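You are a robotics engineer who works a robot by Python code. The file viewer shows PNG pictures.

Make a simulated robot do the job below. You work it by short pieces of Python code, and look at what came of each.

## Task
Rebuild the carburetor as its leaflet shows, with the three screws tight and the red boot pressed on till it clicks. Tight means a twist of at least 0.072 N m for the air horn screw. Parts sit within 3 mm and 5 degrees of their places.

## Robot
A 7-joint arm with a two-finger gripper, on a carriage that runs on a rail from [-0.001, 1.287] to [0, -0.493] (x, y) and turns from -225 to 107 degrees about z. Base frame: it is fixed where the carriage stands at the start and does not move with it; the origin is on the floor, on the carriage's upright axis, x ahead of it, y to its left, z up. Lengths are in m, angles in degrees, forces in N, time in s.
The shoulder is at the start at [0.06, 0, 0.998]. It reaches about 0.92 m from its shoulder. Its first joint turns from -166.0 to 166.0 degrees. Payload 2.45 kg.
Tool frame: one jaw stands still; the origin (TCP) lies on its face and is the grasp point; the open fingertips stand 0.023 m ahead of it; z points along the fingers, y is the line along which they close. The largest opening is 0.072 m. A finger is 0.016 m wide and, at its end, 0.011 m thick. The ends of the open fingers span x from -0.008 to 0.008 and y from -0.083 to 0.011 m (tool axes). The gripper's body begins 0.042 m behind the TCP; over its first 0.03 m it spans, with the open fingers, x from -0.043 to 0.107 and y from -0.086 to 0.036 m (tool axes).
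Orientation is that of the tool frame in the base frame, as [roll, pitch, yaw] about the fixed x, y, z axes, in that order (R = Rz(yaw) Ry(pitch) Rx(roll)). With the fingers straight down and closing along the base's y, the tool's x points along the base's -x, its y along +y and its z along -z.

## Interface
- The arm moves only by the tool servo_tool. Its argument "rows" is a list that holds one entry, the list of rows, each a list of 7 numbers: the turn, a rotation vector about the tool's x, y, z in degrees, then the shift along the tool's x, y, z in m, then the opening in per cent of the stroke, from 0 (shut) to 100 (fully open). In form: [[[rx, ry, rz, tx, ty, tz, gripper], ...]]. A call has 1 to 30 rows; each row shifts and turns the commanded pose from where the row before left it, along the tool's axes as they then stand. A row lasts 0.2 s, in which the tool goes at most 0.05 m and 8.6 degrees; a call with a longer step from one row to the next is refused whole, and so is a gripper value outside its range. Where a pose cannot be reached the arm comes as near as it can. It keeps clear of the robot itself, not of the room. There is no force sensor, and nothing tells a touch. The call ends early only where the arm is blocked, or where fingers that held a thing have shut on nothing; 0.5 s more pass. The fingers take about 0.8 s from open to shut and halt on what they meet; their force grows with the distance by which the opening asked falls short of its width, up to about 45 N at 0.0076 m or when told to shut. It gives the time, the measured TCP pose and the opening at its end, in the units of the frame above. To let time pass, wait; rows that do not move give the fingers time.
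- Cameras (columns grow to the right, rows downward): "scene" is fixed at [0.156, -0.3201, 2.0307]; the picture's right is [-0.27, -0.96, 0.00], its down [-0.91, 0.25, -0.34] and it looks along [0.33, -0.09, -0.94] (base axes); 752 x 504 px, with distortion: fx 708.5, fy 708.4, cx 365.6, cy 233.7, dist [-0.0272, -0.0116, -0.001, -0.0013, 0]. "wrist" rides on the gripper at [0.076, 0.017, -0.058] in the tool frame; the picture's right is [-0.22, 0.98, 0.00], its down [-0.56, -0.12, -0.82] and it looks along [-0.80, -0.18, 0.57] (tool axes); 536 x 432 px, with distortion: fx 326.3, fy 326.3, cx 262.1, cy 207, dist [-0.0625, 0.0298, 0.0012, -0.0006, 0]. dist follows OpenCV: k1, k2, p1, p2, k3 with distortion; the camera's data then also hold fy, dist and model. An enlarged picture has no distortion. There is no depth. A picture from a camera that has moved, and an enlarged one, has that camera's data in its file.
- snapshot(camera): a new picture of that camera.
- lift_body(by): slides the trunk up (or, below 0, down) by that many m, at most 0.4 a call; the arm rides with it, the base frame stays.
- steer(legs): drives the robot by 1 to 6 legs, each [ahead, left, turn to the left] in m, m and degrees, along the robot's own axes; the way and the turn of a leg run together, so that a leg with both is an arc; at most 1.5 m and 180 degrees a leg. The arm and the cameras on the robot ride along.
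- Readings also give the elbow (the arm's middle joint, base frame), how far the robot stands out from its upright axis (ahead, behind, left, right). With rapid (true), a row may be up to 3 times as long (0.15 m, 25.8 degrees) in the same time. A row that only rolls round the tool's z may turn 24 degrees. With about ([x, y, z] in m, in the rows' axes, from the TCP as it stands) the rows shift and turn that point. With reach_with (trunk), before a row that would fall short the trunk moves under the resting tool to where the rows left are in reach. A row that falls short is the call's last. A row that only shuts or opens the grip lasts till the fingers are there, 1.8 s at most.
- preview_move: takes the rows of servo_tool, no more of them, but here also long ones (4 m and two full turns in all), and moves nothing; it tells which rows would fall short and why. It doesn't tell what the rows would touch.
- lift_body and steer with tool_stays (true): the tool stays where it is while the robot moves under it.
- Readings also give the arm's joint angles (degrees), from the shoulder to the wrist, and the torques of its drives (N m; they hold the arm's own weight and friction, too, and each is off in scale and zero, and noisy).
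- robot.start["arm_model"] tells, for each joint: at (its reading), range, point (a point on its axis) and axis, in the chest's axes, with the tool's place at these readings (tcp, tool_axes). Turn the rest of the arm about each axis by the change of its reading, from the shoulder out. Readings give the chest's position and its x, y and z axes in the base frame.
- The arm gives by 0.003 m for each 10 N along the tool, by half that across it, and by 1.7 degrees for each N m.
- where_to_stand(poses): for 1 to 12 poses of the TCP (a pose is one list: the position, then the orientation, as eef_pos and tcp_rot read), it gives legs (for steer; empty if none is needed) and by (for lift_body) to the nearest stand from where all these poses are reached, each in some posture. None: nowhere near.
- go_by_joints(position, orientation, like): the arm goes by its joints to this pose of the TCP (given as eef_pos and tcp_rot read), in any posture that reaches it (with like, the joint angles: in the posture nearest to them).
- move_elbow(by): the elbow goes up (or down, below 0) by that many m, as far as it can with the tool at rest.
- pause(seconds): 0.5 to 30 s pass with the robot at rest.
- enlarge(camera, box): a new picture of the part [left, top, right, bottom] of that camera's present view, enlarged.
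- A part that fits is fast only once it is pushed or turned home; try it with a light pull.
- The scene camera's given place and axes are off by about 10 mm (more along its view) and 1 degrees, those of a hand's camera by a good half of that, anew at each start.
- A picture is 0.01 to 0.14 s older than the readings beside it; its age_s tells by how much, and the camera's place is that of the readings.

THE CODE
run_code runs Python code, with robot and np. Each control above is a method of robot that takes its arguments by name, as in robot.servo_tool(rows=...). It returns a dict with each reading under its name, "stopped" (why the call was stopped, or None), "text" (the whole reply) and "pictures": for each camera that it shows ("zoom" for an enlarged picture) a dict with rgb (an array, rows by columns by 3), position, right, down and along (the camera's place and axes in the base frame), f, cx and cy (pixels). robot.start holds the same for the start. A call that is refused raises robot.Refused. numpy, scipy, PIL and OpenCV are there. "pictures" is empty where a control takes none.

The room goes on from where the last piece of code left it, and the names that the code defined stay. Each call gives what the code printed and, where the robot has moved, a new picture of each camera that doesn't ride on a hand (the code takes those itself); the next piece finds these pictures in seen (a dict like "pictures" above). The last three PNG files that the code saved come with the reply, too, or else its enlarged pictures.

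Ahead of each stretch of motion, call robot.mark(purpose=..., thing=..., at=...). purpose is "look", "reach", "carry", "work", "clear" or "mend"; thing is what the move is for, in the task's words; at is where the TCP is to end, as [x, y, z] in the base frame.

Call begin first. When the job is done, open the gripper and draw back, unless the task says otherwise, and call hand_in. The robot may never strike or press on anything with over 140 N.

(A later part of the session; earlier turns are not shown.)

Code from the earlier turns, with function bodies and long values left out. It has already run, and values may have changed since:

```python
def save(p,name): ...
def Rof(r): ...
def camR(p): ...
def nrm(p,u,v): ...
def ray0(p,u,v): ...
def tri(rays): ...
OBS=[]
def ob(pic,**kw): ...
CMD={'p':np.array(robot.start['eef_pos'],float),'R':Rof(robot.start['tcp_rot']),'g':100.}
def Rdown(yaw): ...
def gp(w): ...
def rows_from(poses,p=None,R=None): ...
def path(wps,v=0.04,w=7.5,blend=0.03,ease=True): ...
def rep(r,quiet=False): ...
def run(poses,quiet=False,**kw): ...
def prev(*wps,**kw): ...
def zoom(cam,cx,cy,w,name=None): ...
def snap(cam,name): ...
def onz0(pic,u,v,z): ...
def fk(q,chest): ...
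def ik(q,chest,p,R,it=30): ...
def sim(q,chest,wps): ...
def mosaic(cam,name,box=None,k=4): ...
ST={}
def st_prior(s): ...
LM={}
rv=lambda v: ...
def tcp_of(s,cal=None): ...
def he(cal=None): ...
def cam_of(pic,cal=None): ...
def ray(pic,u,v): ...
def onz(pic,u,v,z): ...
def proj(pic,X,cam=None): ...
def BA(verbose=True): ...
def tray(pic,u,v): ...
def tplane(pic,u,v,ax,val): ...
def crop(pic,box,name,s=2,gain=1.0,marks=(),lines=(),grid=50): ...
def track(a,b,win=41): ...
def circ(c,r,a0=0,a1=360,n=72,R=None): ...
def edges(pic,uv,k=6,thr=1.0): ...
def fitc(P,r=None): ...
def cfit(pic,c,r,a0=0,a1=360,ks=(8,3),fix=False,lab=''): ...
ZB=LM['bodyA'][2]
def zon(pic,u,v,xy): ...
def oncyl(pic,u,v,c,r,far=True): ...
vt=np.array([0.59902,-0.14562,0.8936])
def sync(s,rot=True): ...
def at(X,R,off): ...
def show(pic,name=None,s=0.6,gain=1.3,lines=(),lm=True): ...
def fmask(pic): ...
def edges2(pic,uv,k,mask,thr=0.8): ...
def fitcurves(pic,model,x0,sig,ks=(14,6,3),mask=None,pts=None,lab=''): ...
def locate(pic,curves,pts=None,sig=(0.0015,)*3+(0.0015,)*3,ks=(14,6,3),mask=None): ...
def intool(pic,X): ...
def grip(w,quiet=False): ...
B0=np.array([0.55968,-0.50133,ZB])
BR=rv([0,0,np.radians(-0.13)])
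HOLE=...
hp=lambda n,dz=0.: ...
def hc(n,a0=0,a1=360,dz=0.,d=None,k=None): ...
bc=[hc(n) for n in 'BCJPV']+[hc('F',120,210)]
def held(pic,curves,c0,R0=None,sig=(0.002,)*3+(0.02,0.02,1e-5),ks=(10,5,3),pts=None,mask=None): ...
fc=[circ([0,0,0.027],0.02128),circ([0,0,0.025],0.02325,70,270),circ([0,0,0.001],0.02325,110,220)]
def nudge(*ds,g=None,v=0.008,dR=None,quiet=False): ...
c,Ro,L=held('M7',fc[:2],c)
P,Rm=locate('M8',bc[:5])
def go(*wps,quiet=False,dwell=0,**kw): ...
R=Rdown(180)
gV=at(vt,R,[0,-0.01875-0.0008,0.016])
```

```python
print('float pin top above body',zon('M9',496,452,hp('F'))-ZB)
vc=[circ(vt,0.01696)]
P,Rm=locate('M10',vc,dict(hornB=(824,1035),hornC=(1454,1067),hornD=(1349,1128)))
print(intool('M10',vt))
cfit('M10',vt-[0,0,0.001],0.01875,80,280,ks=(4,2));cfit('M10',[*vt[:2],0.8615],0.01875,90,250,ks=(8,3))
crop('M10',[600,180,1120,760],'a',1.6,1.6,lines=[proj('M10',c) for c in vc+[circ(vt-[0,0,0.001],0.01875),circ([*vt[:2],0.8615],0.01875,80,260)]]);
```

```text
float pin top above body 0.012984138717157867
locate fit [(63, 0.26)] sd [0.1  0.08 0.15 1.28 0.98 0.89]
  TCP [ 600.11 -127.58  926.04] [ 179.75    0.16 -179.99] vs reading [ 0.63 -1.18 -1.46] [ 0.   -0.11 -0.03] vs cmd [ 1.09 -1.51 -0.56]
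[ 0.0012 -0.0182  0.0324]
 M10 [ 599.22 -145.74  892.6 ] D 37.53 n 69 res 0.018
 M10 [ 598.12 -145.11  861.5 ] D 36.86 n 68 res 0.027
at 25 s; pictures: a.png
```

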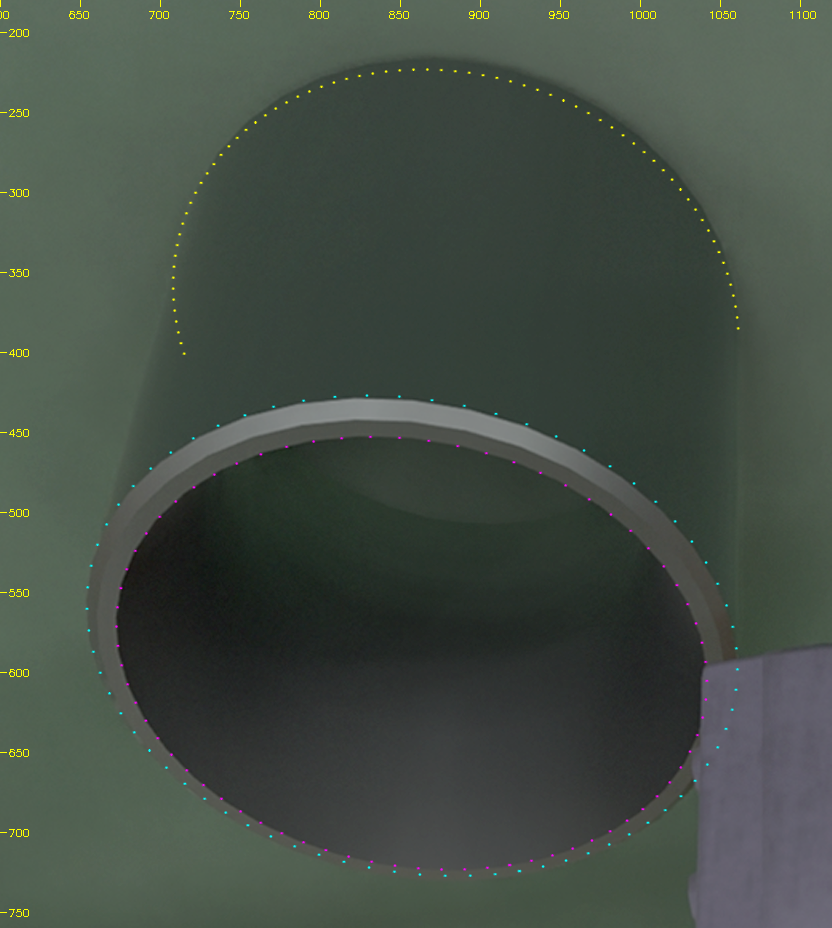

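```python
sync('M10',rot=False)
nudge([-1.2,1.3,-5],[0,0,-12.6],v=0.008,g=gp(0.046))
grip(0.031)
mosaic('wrist','M11',[130,30,330,260])
vcs=[circ([0,0,0],0.01696),circ([0,0,-0.0008],0.01875,80,280),circ([0,0,-0.0335],0.01875,100,240)]
c,Ro,L=held('M11',vcs,[0,-0.0182,0.0148],ks=(16,8,3))
show('M11',s=0.8,lines=L,lm=False,gain=1.6)
```

```text
sync M10 true-cmd mm [ 1.09 -1.51 -0.56] deg [ 0.25 -0.16  0.01]
t 26.4 pos [0.5989, -0.1251, 0.9103] rot [179.8, 0.1, -179.9] open 0.0457 | err mm [-0.   1.2  1.9] deg [ 0.2 -0.1  0.1] stopped None
   q [-15.8, 44.5, 12.9, 84.9, -27.6, 60.6, 15.6] tau [0.82, -25.48, 1.4, -6.54, 0.21, -0.24, 0.09] chest [0.0003, -0.3571, 0.9984]
t 27.6 pos [0.5989, -0.1252, 0.9104] rot [179.8, 0.1, 180.0] open 0.0361 | err mm [-0.   1.1  2. ] deg [ 0.2 -0.1  0. ] stopped None
   q [-15.7, 44.5, 12.9, 84.9, -27.6, 60.5, 15.6] tau [0.81, -25.09, 1.34, -7.04, 0.27, -0.08, 0.09] chest [0.0003, -0.3572, 0.9983]
held fit [(44, 0.29), (37, 0.28), (72, 0.44)] sd [0.07 0.05 0.08 1.43 1.03 0.01]
  in tool [ -0.53 -18.1   14.97] tilt [0.18 0.09 0.  ]
at 28 s; pictures: scene, M11s.png
```

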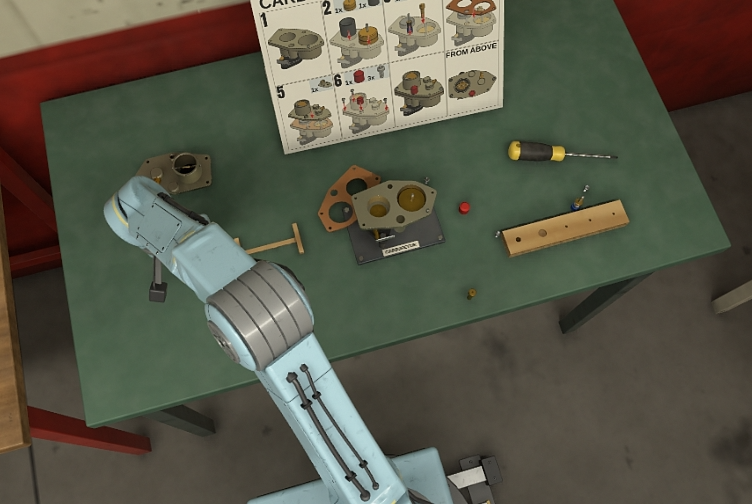

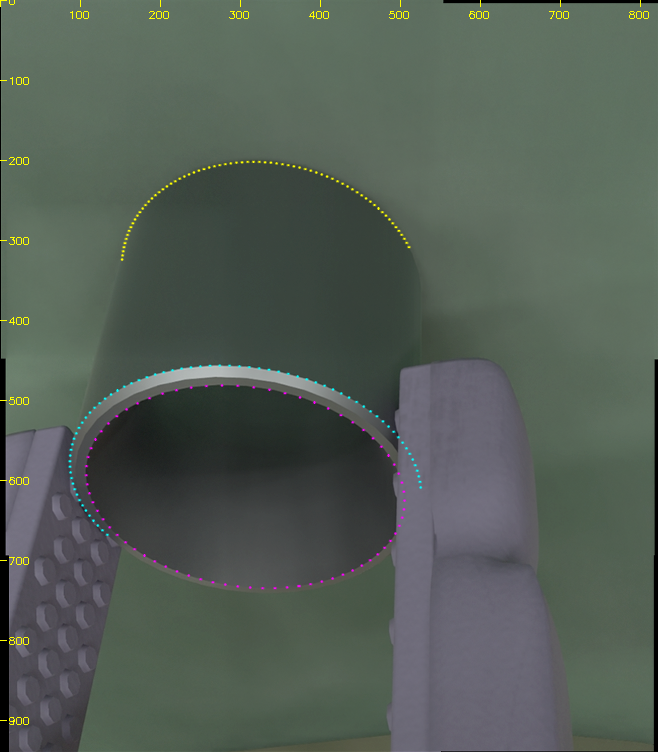

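```python
CMD['R']=rv(np.radians([0.22,-0.06,0]))@CMD['R']
offV=c+Ro@[0,0,-0.034]
R=Rdown(180);tV=at(hp('V',-0.024),R,offV)
robot.mark(purpose='carry',thing='venturi',at=tV.tolist())
go((CMD['p']+[0,0,0.045],None,None),([0.575,-0.33,1.05],R,None),([tV[0],tV[1],1.05],R,None),(tV+[0.001,0,0.032],R,None),blend=0.05,dwell=1)
mosaic('wrist','M12',[0,0,430,230])
bc=[hc(n) for n in 'ABCJP']+[hc('F',130,360),hc('V',120,210)]
P,Rm=locate('M12',bc,ks=(20,10,5,3));c,Ro,L=held('M12',vcs,c)
print('bottom - bore',np.round((P+Rm@(c+Ro@[0,0,-0.034])-hp('V'))*1000,2),'axis',Rm@Ro@[0,0,1])
show('M12',s=0.7,lines=[proj('M12',c_) for c_ in bc]+L,lm=False)
```

```text
t 30.8 pos [0.5588, -0.4545, 1.0283] rot [-179.8, 0.1, 180.0] open 0.0361 | err mm [-1.5  0.6  0.6] deg [-0.2 -0.1 -0. ] stopped None
   q [18.8, 26.2, 11.4, 95.6, -25.1, 69.1, -24.6] tau [1.13, -19.91, 0.72, -7.99, 0.2, -0.11, -0.03] chest [0.0003, -0.3573, 0.9984]
locate fit [(30, 0.74), (30, 0.13), (30, 0.27), 0, (30, 0.5), (56, 0.24), (60, 0.22)] sd [0.07 0.04 0.08 0.7  1.05 0.52]
  TCP [ 558.81 -455.44 1028.67] [-179.85   -0.04 -179.99] vs reading [-0.28 -0.21  0.38] [ 0.   -0.01 -0.06] vs cmd [-1.46 -0.31  0.98]
held fit [(43, 0.81), (37, 0.18), (71, 0.25)] sd [0.07 0.05 0.09 1.56 1.1  0.01]
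  in tool [  0.33 -17.63  13.76] tilt [ 0.46 -0.4   0.  ]
bottom - bore [-1.07 -0.14 10.24] axis [-0.0061  0.0106  0.9999]
at 31 s; pictures: scene, M12s.png
```

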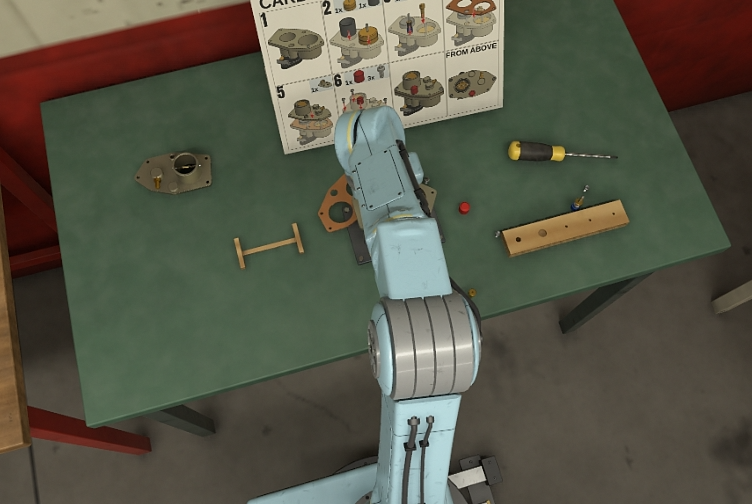

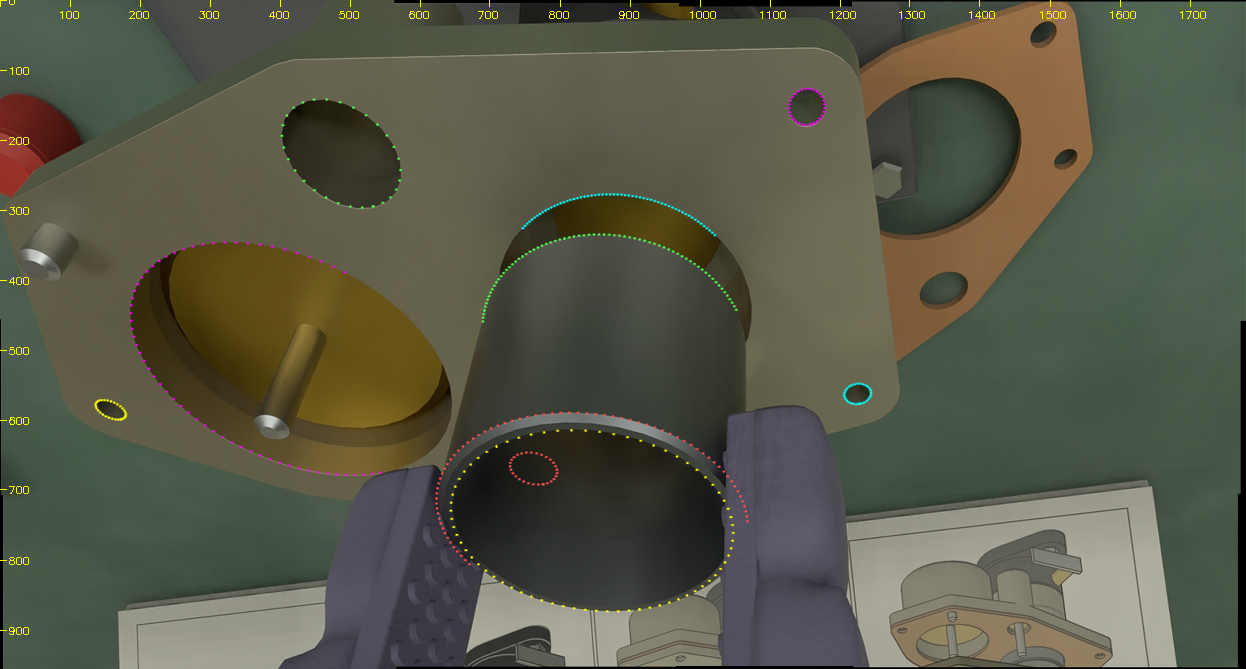

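```python
c11,Ro11,L=held('M11',vcs,[-0.0005,-0.0181,0.015],ks=(4,2))
c,Ro,L=held('M12',vcs,c11,Ro11,ks=(3,2))
print('bottom - bore',np.round((P+Rm@(c+Ro@[0,0,-0.034])-hp('V'))*1000,2),'axis',Rm@Ro@[0,0,1])
crop('M12',[580,250,1120,900],'a',1.5,1.6,lines=L);
```

```text
held fit [(44, 0.26), (37, 0.23), (56, 0.19)] sd [0.06 0.04 0.08 1.39 1.02 0.01]
  in tool [ -0.55 -18.12  14.99] tilt [0.19 0.08 0.  ]
held fit [(44, 0.27), (37, 0.26), (71, 0.22)] sd [0.06 0.04 0.07 1.36 0.99 0.01]
  in tool [ -0.55 -18.1   14.97] tilt [0.04 0.02 0.  ]
bottom - bore [-0.48 -0.48  9.02] axis [0.0026 0.0066 1.    ]
at 31 s; pictures: a.png
```

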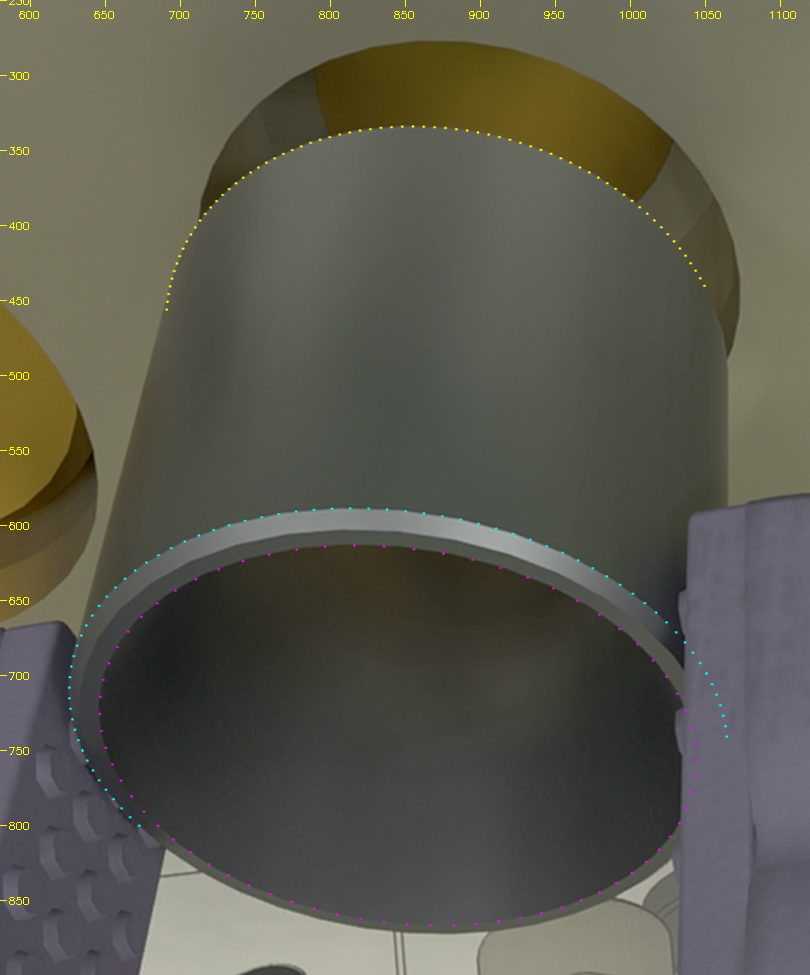

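```python
nudge([0.5,0.15,-7.3],dR=[0.3,0,0],v=0.006)
def chkV(n):
    global P,Rm,c,Ro
    mosaic('wrist',n,[0,0,390,230])
    P,Rm=locate(n,bc[:6],ks=(20,10,5,3));c,Ro,L=held(n,vcs[:2],c,Ro,ks=(3,2),sig=(0.001,)*3+(0.003,0.003,1e-5))
    print('bottom - bore',np.round((P+Rm@(c+Ro@[0,0,-0.034])-hp('V'))*1000,2),'axis',Rm@Ro@[0,0,1])
    show(n,s=0.7,lines=[proj(n,c_) for c_ in bc]+L,lm=False)
chkV('M13')
```

```text
t 31.8 pos [0.5606, -0.4521, 1.0223] rot [-179.9, 0.1, 180.0] open 0.0361 | err mm [-0.2  2.9  1.9] deg [-0.4 -0.1 -0. ] stopped None
   q [18.6, 26.7, 11.4, 96.2, -24.8, 67.8, -23.8] tau [0.8, -20.5, 1.17, -7.76, 0.05, -0.22, 0.07] chest [0.0003, -0.3572, 0.9984]
locate fit [(30, 0.49), (30, 0.07), (30, 0.26), (6, 0.73), (30, 0.28), (56, 0.26)] sd [0.07 0.04 0.08 0.67 0.99 0.53]
  TCP [ 559.42 -453.46 1021.37] [-179.86    0.02 -179.99] vs reading [-1.14 -0.91 -0.46] [-0.06  0.    0.03] vs cmd [-1.35  1.52  0.98]
held fit [(44, 0.26), (37, 0.23)] sd [0.18 0.11 0.18 2.24 2.46 0.01]
  in tool [ -0.59 -18.12  15.  ] tilt [-0.   -0.02 -0.  ]
bottom - bore [0.24 1.49 1.69] axis [0.0011 0.0064 1.    ]
at 32 s; pictures: scene, M13s.png
```

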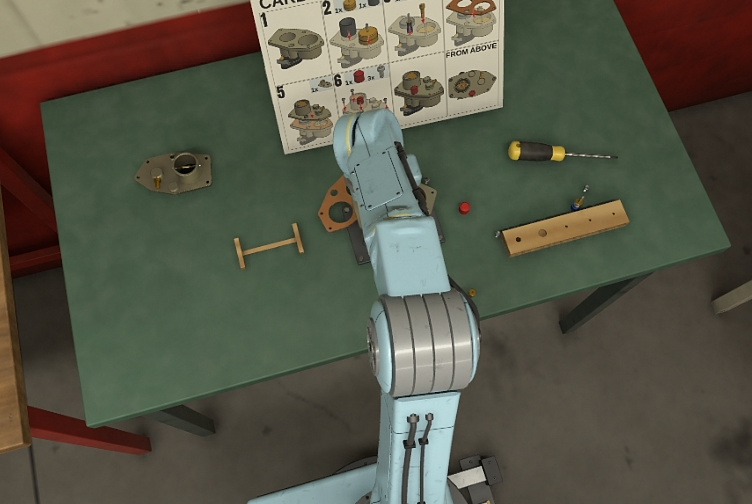

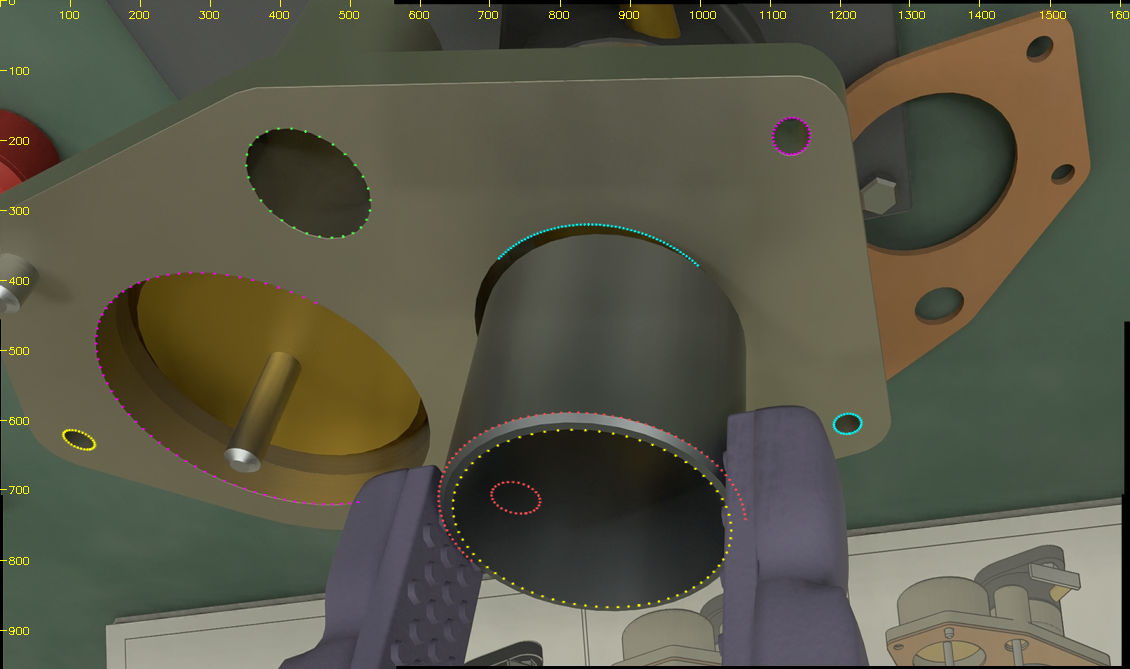

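```python
nudge([-0.2,-1.2,-1.0],v=0.006)
chkV('M14')
```

```text
t 32.2 pos [0.5602, -0.4543, 1.0209] rot [-179.9, 0.1, 180.0] open 0.0361 | err mm [-0.4  1.9  1.5] deg [-0.4 -0.1 -0. ] stopped None
   q [18.8, 26.7, 11.4, 96.3, -24.7, 67.7, -24.0] tau [0.95, -20.68, 1.05, -7.71, 0.17, -0.19, 0.0] chest [0.0003, -0.3572, 0.9984]
locate fit [(30, 0.49), (30, 0.23), (30, 0.27), (8, 2.01), (30, 0.25), (55, 0.24)] sd [0.07 0.04 0.07 0.67 1.01 0.53]
  TCP [ 558.99 -455.12 1020.75] [-179.85   -0.02 -179.97] vs reading [-1.05 -0.42 -0.21] [ 0.03 -0.02 -0.03] vs cmd [-1.58  1.05  1.36]
held fit [(44, 0.27), (37, 0.26)] sd [0.18 0.11 0.18 2.24 2.46 0.01]
  in tool [ -0.6  -18.13  15.02] tilt [-0.   -0.01 -0.  ]
bottom - bore [-0.2  -0.18  1.06] axis [0.0015 0.0065 1.    ]
at 32 s; pictures: scene, M14s.png
```

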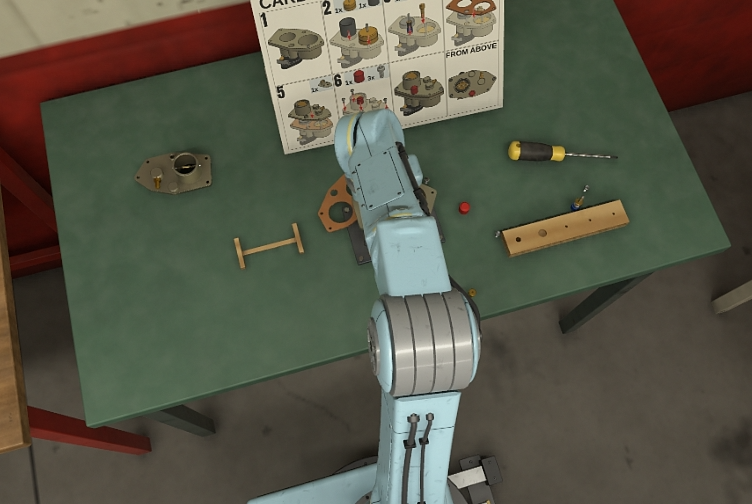

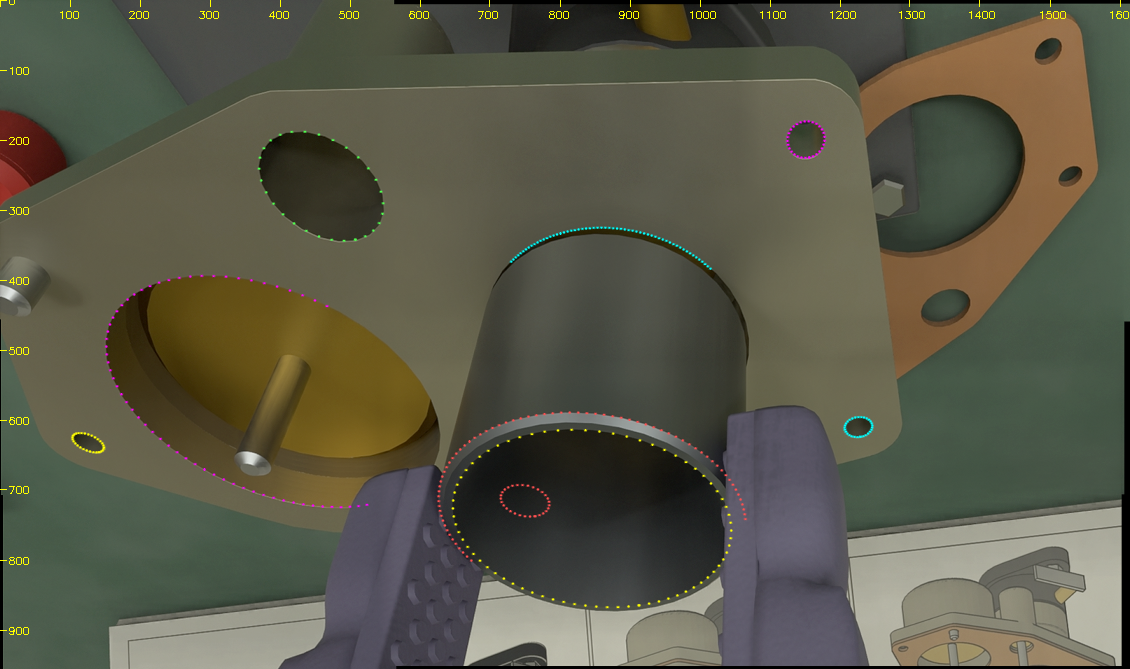

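```python
nudge([0.15,0.0,-6],v=0.004)
chkV('M15')
```

```text
t 33.4 pos [0.5607, -0.4528, 1.0155] rot [179.8, 0.0, 179.9] open 0.0361 | err mm [-0.   3.4  2.1] deg [-0.1  0.  -0.1] stopped None
   q [18.9, 27.2, 11.4, 96.5, -24.2, 66.8, -23.8] tau [1.05, -20.45, 1.15, -7.77, 0.26, -0.24, 0.13] chest [0.0003, -0.3572, 0.9984]
locate fit [(30, 0.54), (30, 0.03), (30, 0.27), (4, 1.36), (30, 0.25), (55, 0.24)] sd [0.06 0.04 0.07 0.63 0.98 0.53]
  TCP [ 559.77 -454.9  1015.18] [179.84   0.03 179.97] vs reading [-1.24 -1.31 -0.81] [-0. -0.  0.] vs cmd [-0.95  1.28  1.79]
held fit [(44, 0.36), (37, 0.27)] sd [0.18 0.11 0.18 2.24 2.47 0.01]
  in tool [ -0.62 -18.14  15.04] tilt [-0.   -0.01 -0.  ]
bottom - bore [ 0.63  0.3  -4.63] axis [0.0005 0.001  1.    ]
at 33 s; pictures: scene, M15s.png
```

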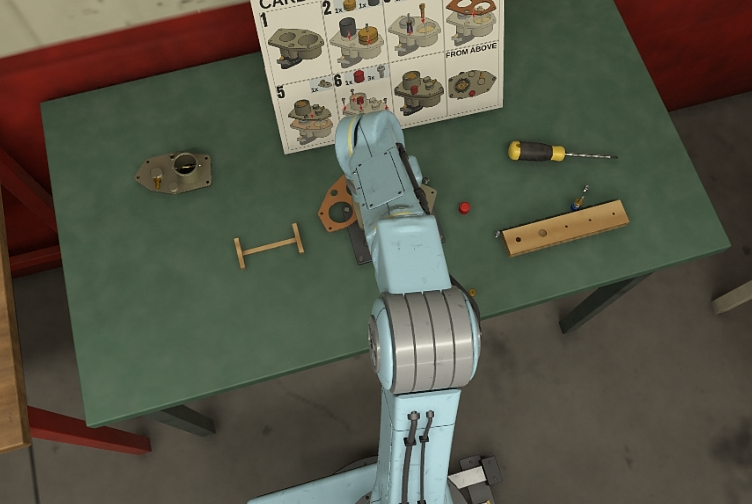

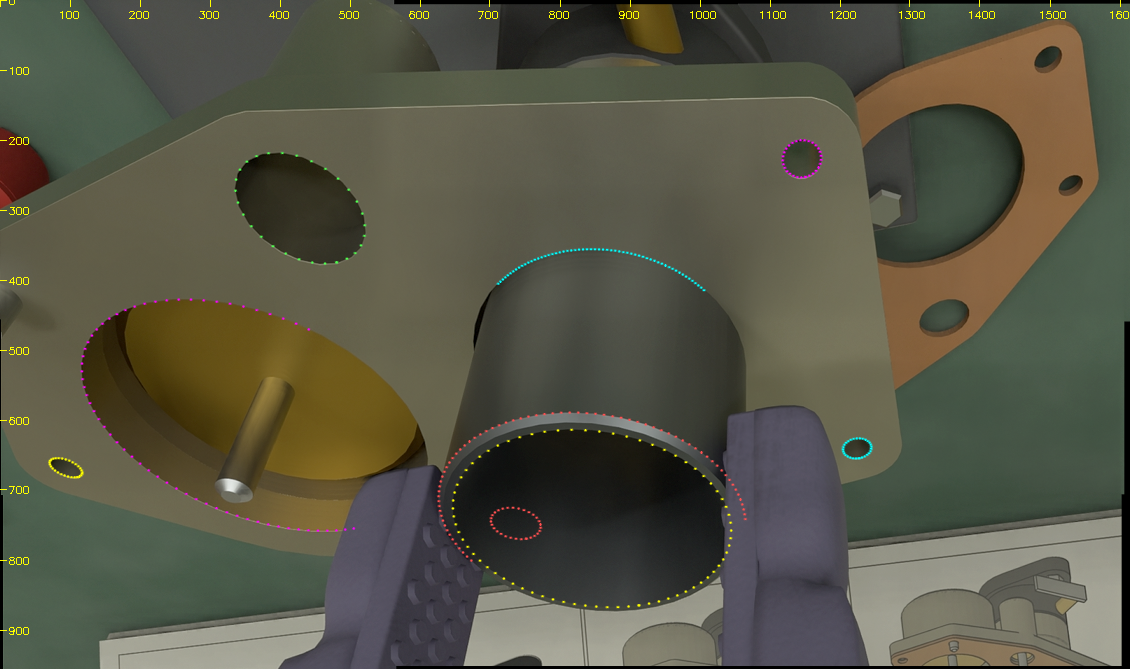

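```python
nudge([0,-0.2,-19.8],v=0.007)
chkV('M16')
```

```text
t 34.5 pos [0.5608, -0.4554, 0.9954] rot [179.8, 0.0, 179.9] open 0.0361 | err mm [0.1 1.  1.8] deg [-0.1  0.  -0.1] stopped None
   q [18.8, 28.5, 11.2, 98.1, -23.5, 63.3, -22.5] tau [0.41, -19.63, 1.1, -6.84, 0.15, -0.35, 0.05] chest [0.0002, -0.3571, 0.9984]
locate fit [(30, 0.49), (26, 0.19), (19, 0.29), (19, 0.26), (30, 0.27), (52, 0.23)] sd [0.05 0.03 0.06 0.56 0.79 0.54]
  TCP [ 559.79 -455.77  995.55] [179.83   0.01 179.99] vs reading [ 0.17 -0.31 -0.2 ] [ 0.01  0.02 -0.02] vs cmd [-0.94  0.6   1.96]
held fit [(44, 0.27), (37, 0.25)] sd [0.18 0.11 0.18 2.24 2.47 0.01]
  in tool [ -0.61 -18.13  15.02] tilt [-0. -0. -0.]
bottom - bore [  0.62  -0.56 -24.25] axis [0.0008 0.0009 1.    ]
at 35 s; pictures: scene, M16s.png
```

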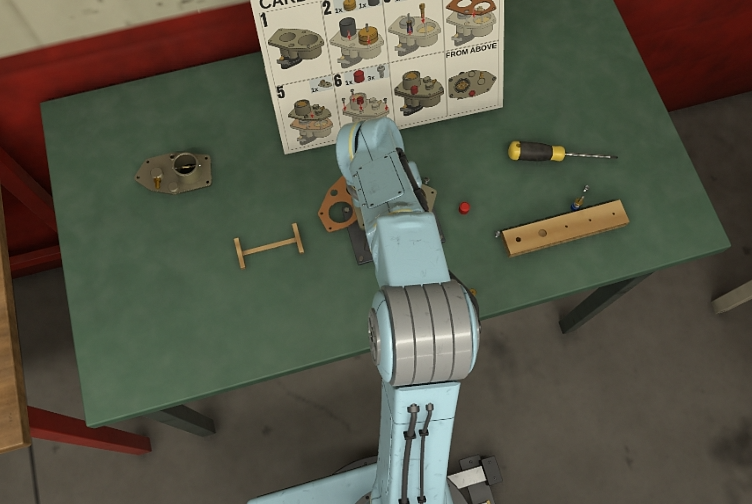

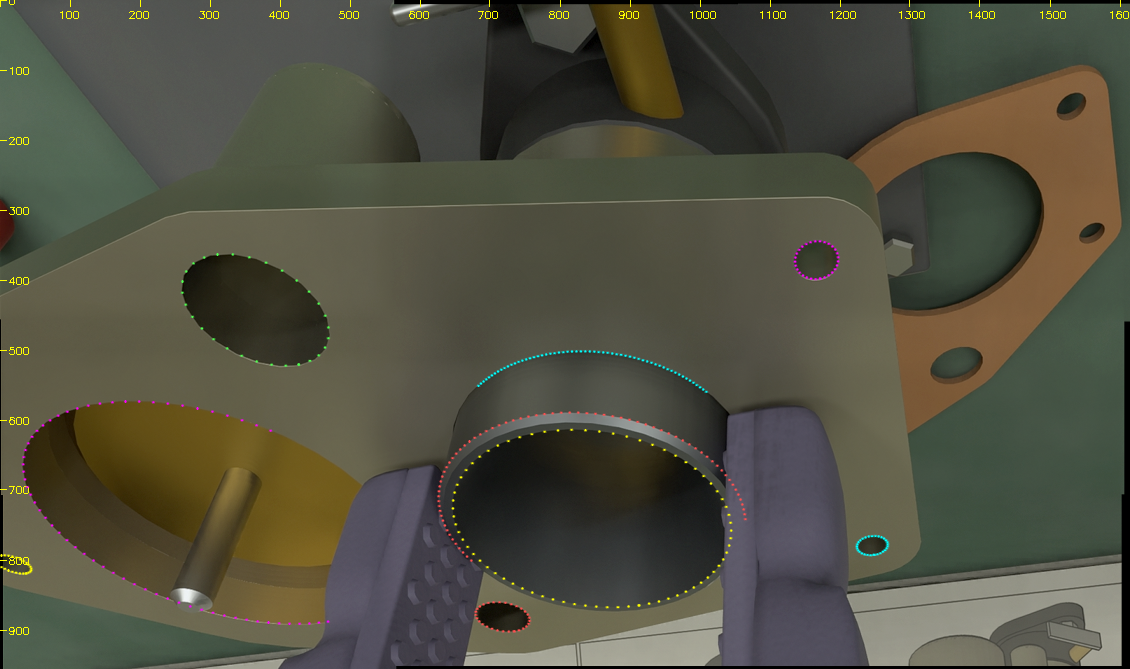

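```python
robot.mark(purpose='clear',thing='venturi',at=(CMD['p']+[0,0,0.035]).tolist())
grip(0.043)
CMD['p']+=np.array([-0.6,0.6,1.5])/1000
go((CMD['p']+[0,0.0015,0.003],None,None),(CMD['p']+[0,0.0015,0.035],None,None),v=0.025,blend=0.002)
mosaic('wrist','M17',[0,0,430,230]);locate('M17',bc[:6],ks=(20,10,5,3))
vtop=[circ(hp('V',0.010),0.01696)]
show('M17',s=0.6,lm=False,lines=[proj('M17',vtop[0])])
pt=LM['plungtop'].copy();R=Rdown(165);gP=at(pt,R,[0,-0.0035,0.010])
robot.mark(purpose='reach',thing='pump plunger',at=gP.tolist())
go(([0.535,-0.66,1.035],Rdown(172),gp(0.03)),(gP+[0,0,0.08],R,gp(0.02)),(gP+[0,0,0.024],R,gp(0.018)),blend=0.06,dwell=1)
mosaic('wrist','M18');show('M18')
```

```text
t 35.1 pos [0.5611, -0.4549, 0.9957] rot [179.8, 0.0, 179.9] open 0.0434 | err mm [0.4 1.5 2.1] deg [-0.1  0.  -0.1] stopped None
   q [18.8, 28.6, 11.2, 98.2, -23.5, 63.1, -22.4] tau [0.6, -20.12, 0.7, -6.97, 0.03, -0.18, -0.01] chest [0.0003, -0.3571, 0.9984]
t 36.2 pos [0.5588, -0.4537, 1.0307] rot [179.8, 0.0, 179.9] open 0.0434 | err mm [-1.3  0.6  0.6] deg [-0.1  0.  -0.1] stopped None
   q [18.8, 26.0, 11.3, 95.5, -24.7, 69.4, -25.0] tau [1.02, -20.11, 1.14, -7.39, 0.22, -0.11, 0.01] chest [0.0003, -0.3572, 0.9984]
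locate fit [(30, 0.52), (30, 0.25), (30, 0.26), (30, 0.24), (30, 0.28), (53, 0.24)] sd [0.07 0.05 0.08 0.71 0.96 0.52]
  TCP [ 558.65 -454.43 1030.57] [179.86   0.03 179.96] vs reading [-0.05 -0.4   0.33] [ 0.04 -0.03 -0.06] vs cmd [-1.47 -0.15  0.48]
t 39.2 pos [0.5041, -0.8245, 0.9484] rot [-179.9, -0.1, 165.2] open 0.0195 | err mm [-1.   0.5  0.6] deg [-0.07  0.12  0.2 ] stopped None
   q [47.2, 49.6, 2.2, 65.2, -23.7, 77.1, -52.0] tau [0.96, -27.53, 0.14, -7.96, 0.14, -0.21, -0.01] chest [0.0003, -0.3572, 0.9984]
at 39 s; pictures: scene, M17s.png, M18s.png
```

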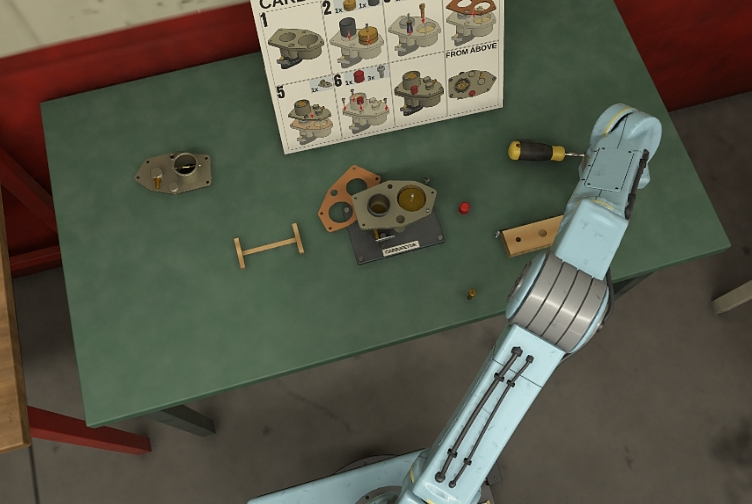

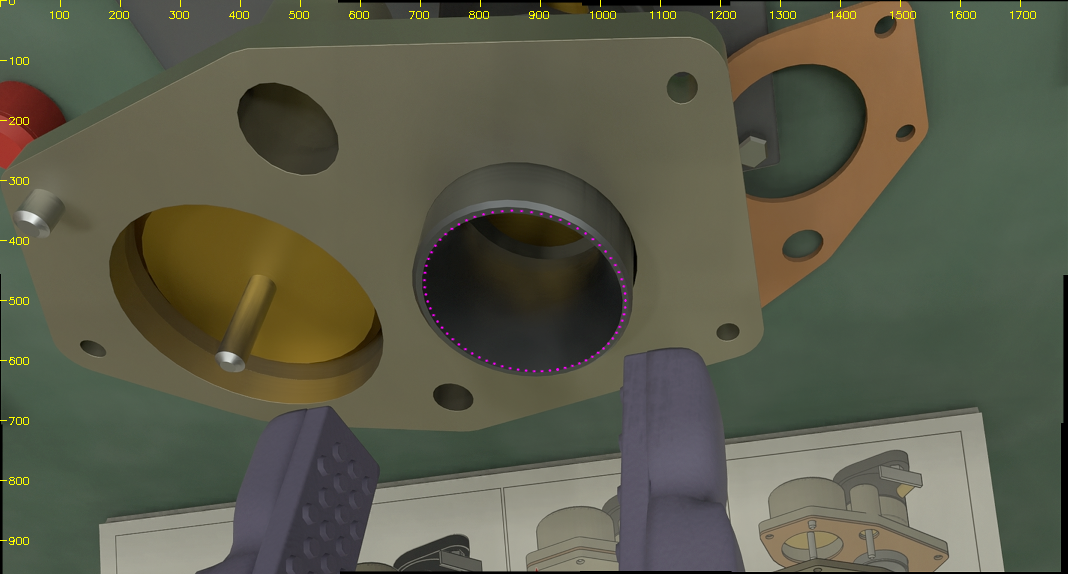

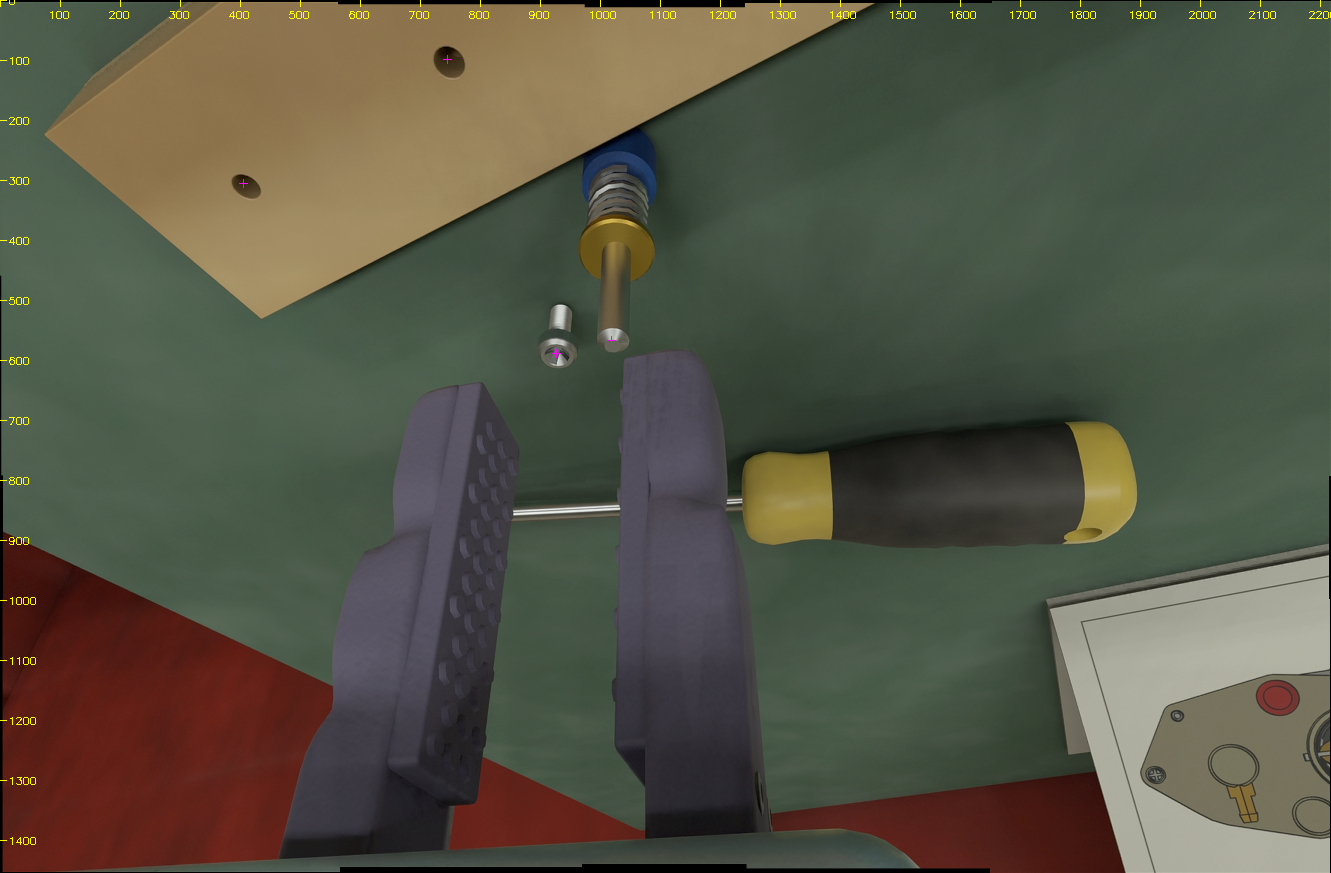

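```python
crop('M18',[860,190,1140,640],'a',3,1.4,grid=20);
zoom('wrist',238,140,50,'z1');ST['z1']='M18'
```

```text
at 39 s; pictures: a.png, z1.png
```

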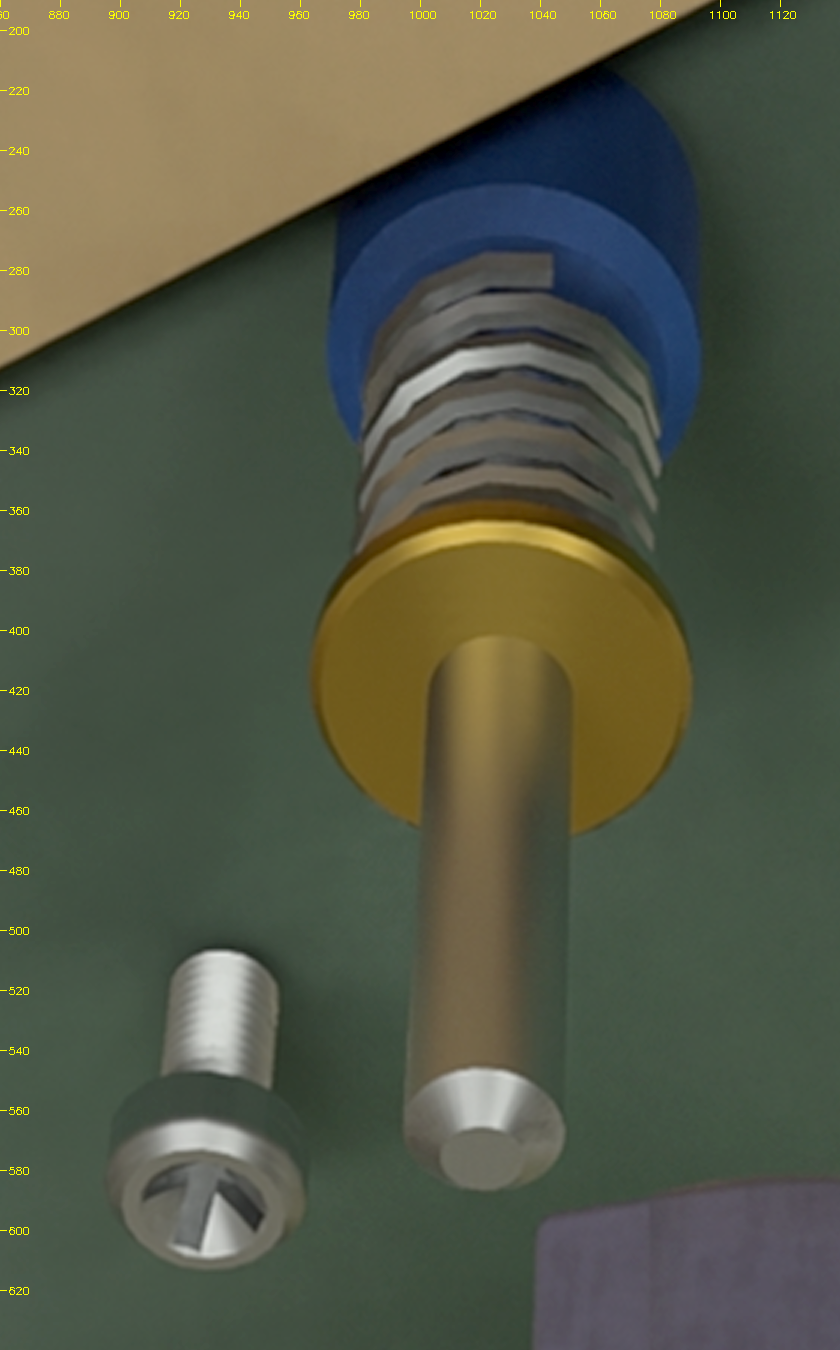

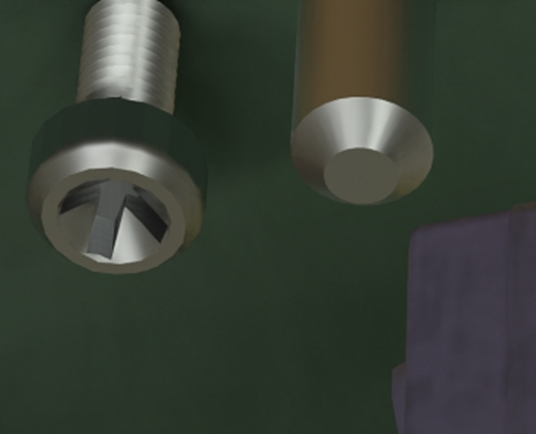

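```python
def cobs(pic,name,c,r,ks=(8,3),**kw):
    c2,r2=cfit(pic,c,r,ks=ks,lab=name,**kw);u,v=proj(pic,c2)
    OBS[:]=[o for o in OBS if not(o[0]==pic and o[1]==name)];OBS.append((pic,name,u,v));return c2,r2
import io,contextlib
with contextlib.redirect_stdout(io.StringIO()):
    for pic,ns in(('M6','BCJ'),('M8','BCJP'),('M12','ABCP'),('M17','ABCJP'),('M16','ABJP'),('MS','ABCJP')):
        for n in ns: cobs(pic,'body'+n,hp(n),HOLE[n][2]/2000,ks=(3,2))
    for n in('blk4','blk5'): cobs('M18',n,LM[n],0.0024,ks=(10,5,2));cobs('MS',n,LM[n],0.0024,ks=(3,2))
ob('z1',plungtop=(360,176),screw3=(113.5,220.5))
ob('M18',blkFR=(435.5,531),blkNR=(74.5,223));ob('MS',blkFR=(1871,420.5),blkNR=(1928,553))
ob('M6',dowel=(757,222));ob('M8',dowel=(143,529))
ob('M17',gB=(1475,44),gA=(1509,220),gpump=(1338,408));ob('M16',gB=(1530,152),gA=(1559.5,331.5),gpump=(1366,521))
ob('M10',hornB=(824,1035),hornC=(1454,1067),hornD=(1349,1128));ob('M10',venttop=tuple(proj('M10',vt)))
OBS[:]=[o for o in OBS if not(o[0]=='s7')];ob('s7',venttop=tuple(proj('s7',vt)))
ob('M4',floatpin=(1014.5,567),lab4=(139,930),lab3=(192,958),hornA=(1642,1189),hornB=(1659,1123),hornC=(2169,1110))
BA()
for n in sorted(LM): print(n,LM[n])
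```

```text
rms px 0.41 he [ 4.54  3.9   0.4  -0.14  0.02  0.16] +- [0.29 0.2  0.2  0.06 0.08 0.08]
scene [-7.22 -2.52  5.34 -0.69 -0.18 -0.21] +- [1.99 1.8  1.24 0.09 0.1  0.07]
  M1 [-0.15  0.14 -0.11  0.04  0.1   0.03]
  M10 [-0.11 -0.34 -0.45 -0.04 -0.01 -0.07]
  M12 [-0.09  0.04  0.56  0.01 -0.04 -0.04]
  M16 [ 0.42 -0.06  0.01  0.02  0.   -0.02]
  M17 [ 0.13 -0.14  0.5   0.03 -0.12 -0.06]
  M18 [ 0.14  0.42 -0.37 -0.04  0.01  0.03]
  M2 [0.42 0.52 0.33 0.01 0.01 0.06]
  M3 [-0.05 -0.28 -0.13  0.05  0.05  0.  ]
  M4 [-0.52  0.31 -0.44  0.01 -0.06  0.03]
  M6 [-0.89 -0.23 -0.04 -0.01  0.04  0.02]
  M8 [ 0.27 -0.24 -0.51 -0.03 -0.03 -0.01]
  w1 [ 0.47 -0.14  0.62  0.02  0.01  0.02]
  outlier ('w3', 'dowel', 108.5, 364) [0.2 2.2]
  outlier ('M1', 'dowel', 630, 954) [0.1 2.3]
blk1 [ 0.4697 -0.7028  0.8812]
blk2 [ 0.4696 -0.7476  0.8811]
blk3 [ 0.4696 -0.7926  0.8812]
blk4 [ 0.4696 -0.8375  0.8812]
blk5 [ 0.4695 -0.8822  0.8812]
blkFL [ 0.4916 -0.6809  0.8812]
blkFR [ 0.4919 -0.9052  0.88  ]
blkNL [ 0.4477 -0.6807  0.8812]
blkNR [ 0.4479 -0.9047  0.8801]
bodyA [ 0.5361 -0.441   0.971 ]
bodyB [ 0.5842 -0.4411  0.971 ]
bodyC [ 0.5599 -0.565   0.971 ]
bodyJ [ 0.5891 -0.5011  0.971 ]
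bodyP [ 0.529 -0.501  0.971]
boltFL [ 0.6072 -0.4309  0.8729]
boltNL [ 0.5133 -0.4309  0.8729]
boltNR [ 0.5128 -0.575   0.8729]
boottop [ 0.5554 -0.6335  0.8801]
dowel [ 0.5312 -0.5471  0.9776]
floatpin [ 0.4559 -0.2567  0.911 ]
gA [ 0.6149 -0.3868  0.8664]
gB [ 0.582  -0.394   0.8713]
gC [ 0.6851 -0.4662  0.8643]
gpump [ 0.6482 -0.4184  0.8649]
hornA [ 0.7763 -0.2116  0.8667]
hornB [ 0.7288 -0.2043  0.8667]
hornC [ 0.7717 -0.085   0.8667]
hornD [ 0.7975 -0.1075  0.8667]
horncap [ 0.7345 -0.1438  0.8732]
horntop [ 0.7574 -0.1763  0.9   ]
jettop [ 0.398  -0.5912  0.8991]
lab1 [ 0.5072 -0.5354  0.8695]
lab2 [ 0.5189 -0.5355  0.8695]
lab3 [ 0.5189 -0.4706  0.8695]
lab4 [ 0.5073 -0.4705  0.8694]
plungtop [ 0.5048 -0.8279  0.9144]
screw1 [ 0.6246 -0.5852  0.8759]
screw2 [ 0.4921 -0.6738  0.8759]
screw3 [ 0.5319 -0.859   0.8759]
venttop [ 0.5987 -0.145   0.8941]
at 39 s; pictures: none, as the robot has not moved
```

```python
def upd_body():
    global B0,BR,ZB
    ns='ABCJP';X=np.array([LM['body'+n] for n in ns]);M=np.array([HOLE[n][:2] for n in ns])/1000
    a=X[:,:2]-X[:,:2].mean(0);b=M-M.mean(0);th=np.arctan2((b[:,0]*a[:,1]-b[:,1]*a[:,0]).sum(),(a*b).sum())
    BR=rv([0,0,th]);ZB=X[:,2].mean();B0=np.r_[X[:,:2].mean(0)-BR[:2,:2]@M.mean(0),ZB];print(B0,np.degrees(th),'scale',np.linalg.norm(a)/np.linalg.norm(b))
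upd_body()
def prof(pic,c,uv_near,uv_far=None,half=None):
    pass
pt=LM['plungtop'].copy();s3=LM['screw3'].copy()
def rad(pic,u,v,c):
    o,d=ray(pic,u,v);d2=d[:2]/np.linalg.norm(d[:2]);m=np.array(c)[:2]-o[:2];return abs(m[0]*d2[1]-m[1]*d2[0])*1000
print('rod',rad('M18',994.5,565,pt),rad('M18',1048.3,567,pt),'washer',rad('M18',963.5,413,pt),rad('M18',1090.7,418,pt),'cup',rad('M18',969,303,pt),rad('M18',1093.7,307,pt))
print('washer top',oncyl('M18',1027,401.5,pt,0.0025,False)[2],'cup shoulder',oncyl('M18',1031,251,pt,0.007,False)[2],'cup bottom',oncyl('M18',1075,223,pt,0.007,False)[2])
print('screw head',rad('z1',26,185,s3),rad('z1',207,190,s3),'shank',rad('z1',80,60,s3),rad('z1',177,60,s3))
print('head cyl top',oncyl('z1',116,142,s3,0.00425,False)[2],'head bottom',oncyl('z1',120,98,s3,0.00425,False)[2],'tip',oncyl('M18',934,506,s3,0.0024,False)[2],'top',s3[2])
print('well floor',oncyl('MS',546,556,hp('P'),0.0072)[2]-ZB)
print(intool('M18',pt))
cfit('M18',[*pt[:2],0.8925],0.006,ks=(8,3));cfit('s2',[*pt[:2],0.8925],0.006,ks=(5,2))
```

```text
[ 0.56   -0.5011  0.971 ] -0.09143894790914422 scale 0.999803997215557
rod 2.5016504321830615 2.5580603449857353 washer 6.587226992890272 6.616034969764116 cup 7.018613240062033 7.013228772032573
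washer top 0.8914106943585327 cup shoulder 0.8712841931045626 cup bottom 0.8620311708054872
screw head 4.563101641166536 4.553540697417223 shank 2.5617166359169983 2.465234011800384
head cyl top 0.8748272769270597 head bottom 0.8716088747874272 tip 0.8611331575770105 top 0.8759148855202623
well floor -0.03122467958791253
[-0.0008 -0.0032  0.0344]
 M18 [ 504.17 -827.55  892.5 ] D 12.28 n 50 res 0.009
 s2 [ 504.72 -827.64  892.5 ] D 12.75 n 45 res 0.048
at 39 s; pictures: none, as the robot has not moved
```

```python
sync('M18',rot=False)
go((at(pt,R,[0,-0.003,0.008]),R,gp(0.013)),v=0.012)
grip(0)
mosaic('wrist','M19',[180,20,330,230]);show('M19',s=1.2,lm=False)
```

```text
sync M18 true-cmd mm [-0.22  0.52  1.  ] deg [-0.13  0.09  0.17]
t 40.6 pos [0.5051, -0.8254, 0.9236] rot [-180.0, -0.2, 164.8] open 0.0121 | err mm [-0.5 -0.4  1.2] deg [ 0.05  0.19 -0.2 ] stopped None
   q [47.3, 51.2, 2.3, 66.7, -22.4, 73.1, -50.2] tau [0.53, -28.47, 0.54, -7.67, 0.1, -0.13, 0.02] chest [0.0003, -0.3572, 0.9984]
t 41.4 pos [0.505, -0.8254, 0.9236] rot [-180.0, -0.2, 164.8] open 0.005 | err mm [-0.6 -0.4  1.2] deg [ 0.05  0.19 -0.2 ] stopped None
   q [47.3, 51.2, 2.3, 66.7, -22.4, 73.1, -50.2] tau [0.31, -27.94, 0.44, -7.96, 0.11, -0.16, 0.01] chest [0.0003, -0.3572, 0.9984]
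at 41 s; pictures: scene, M19s.png
```

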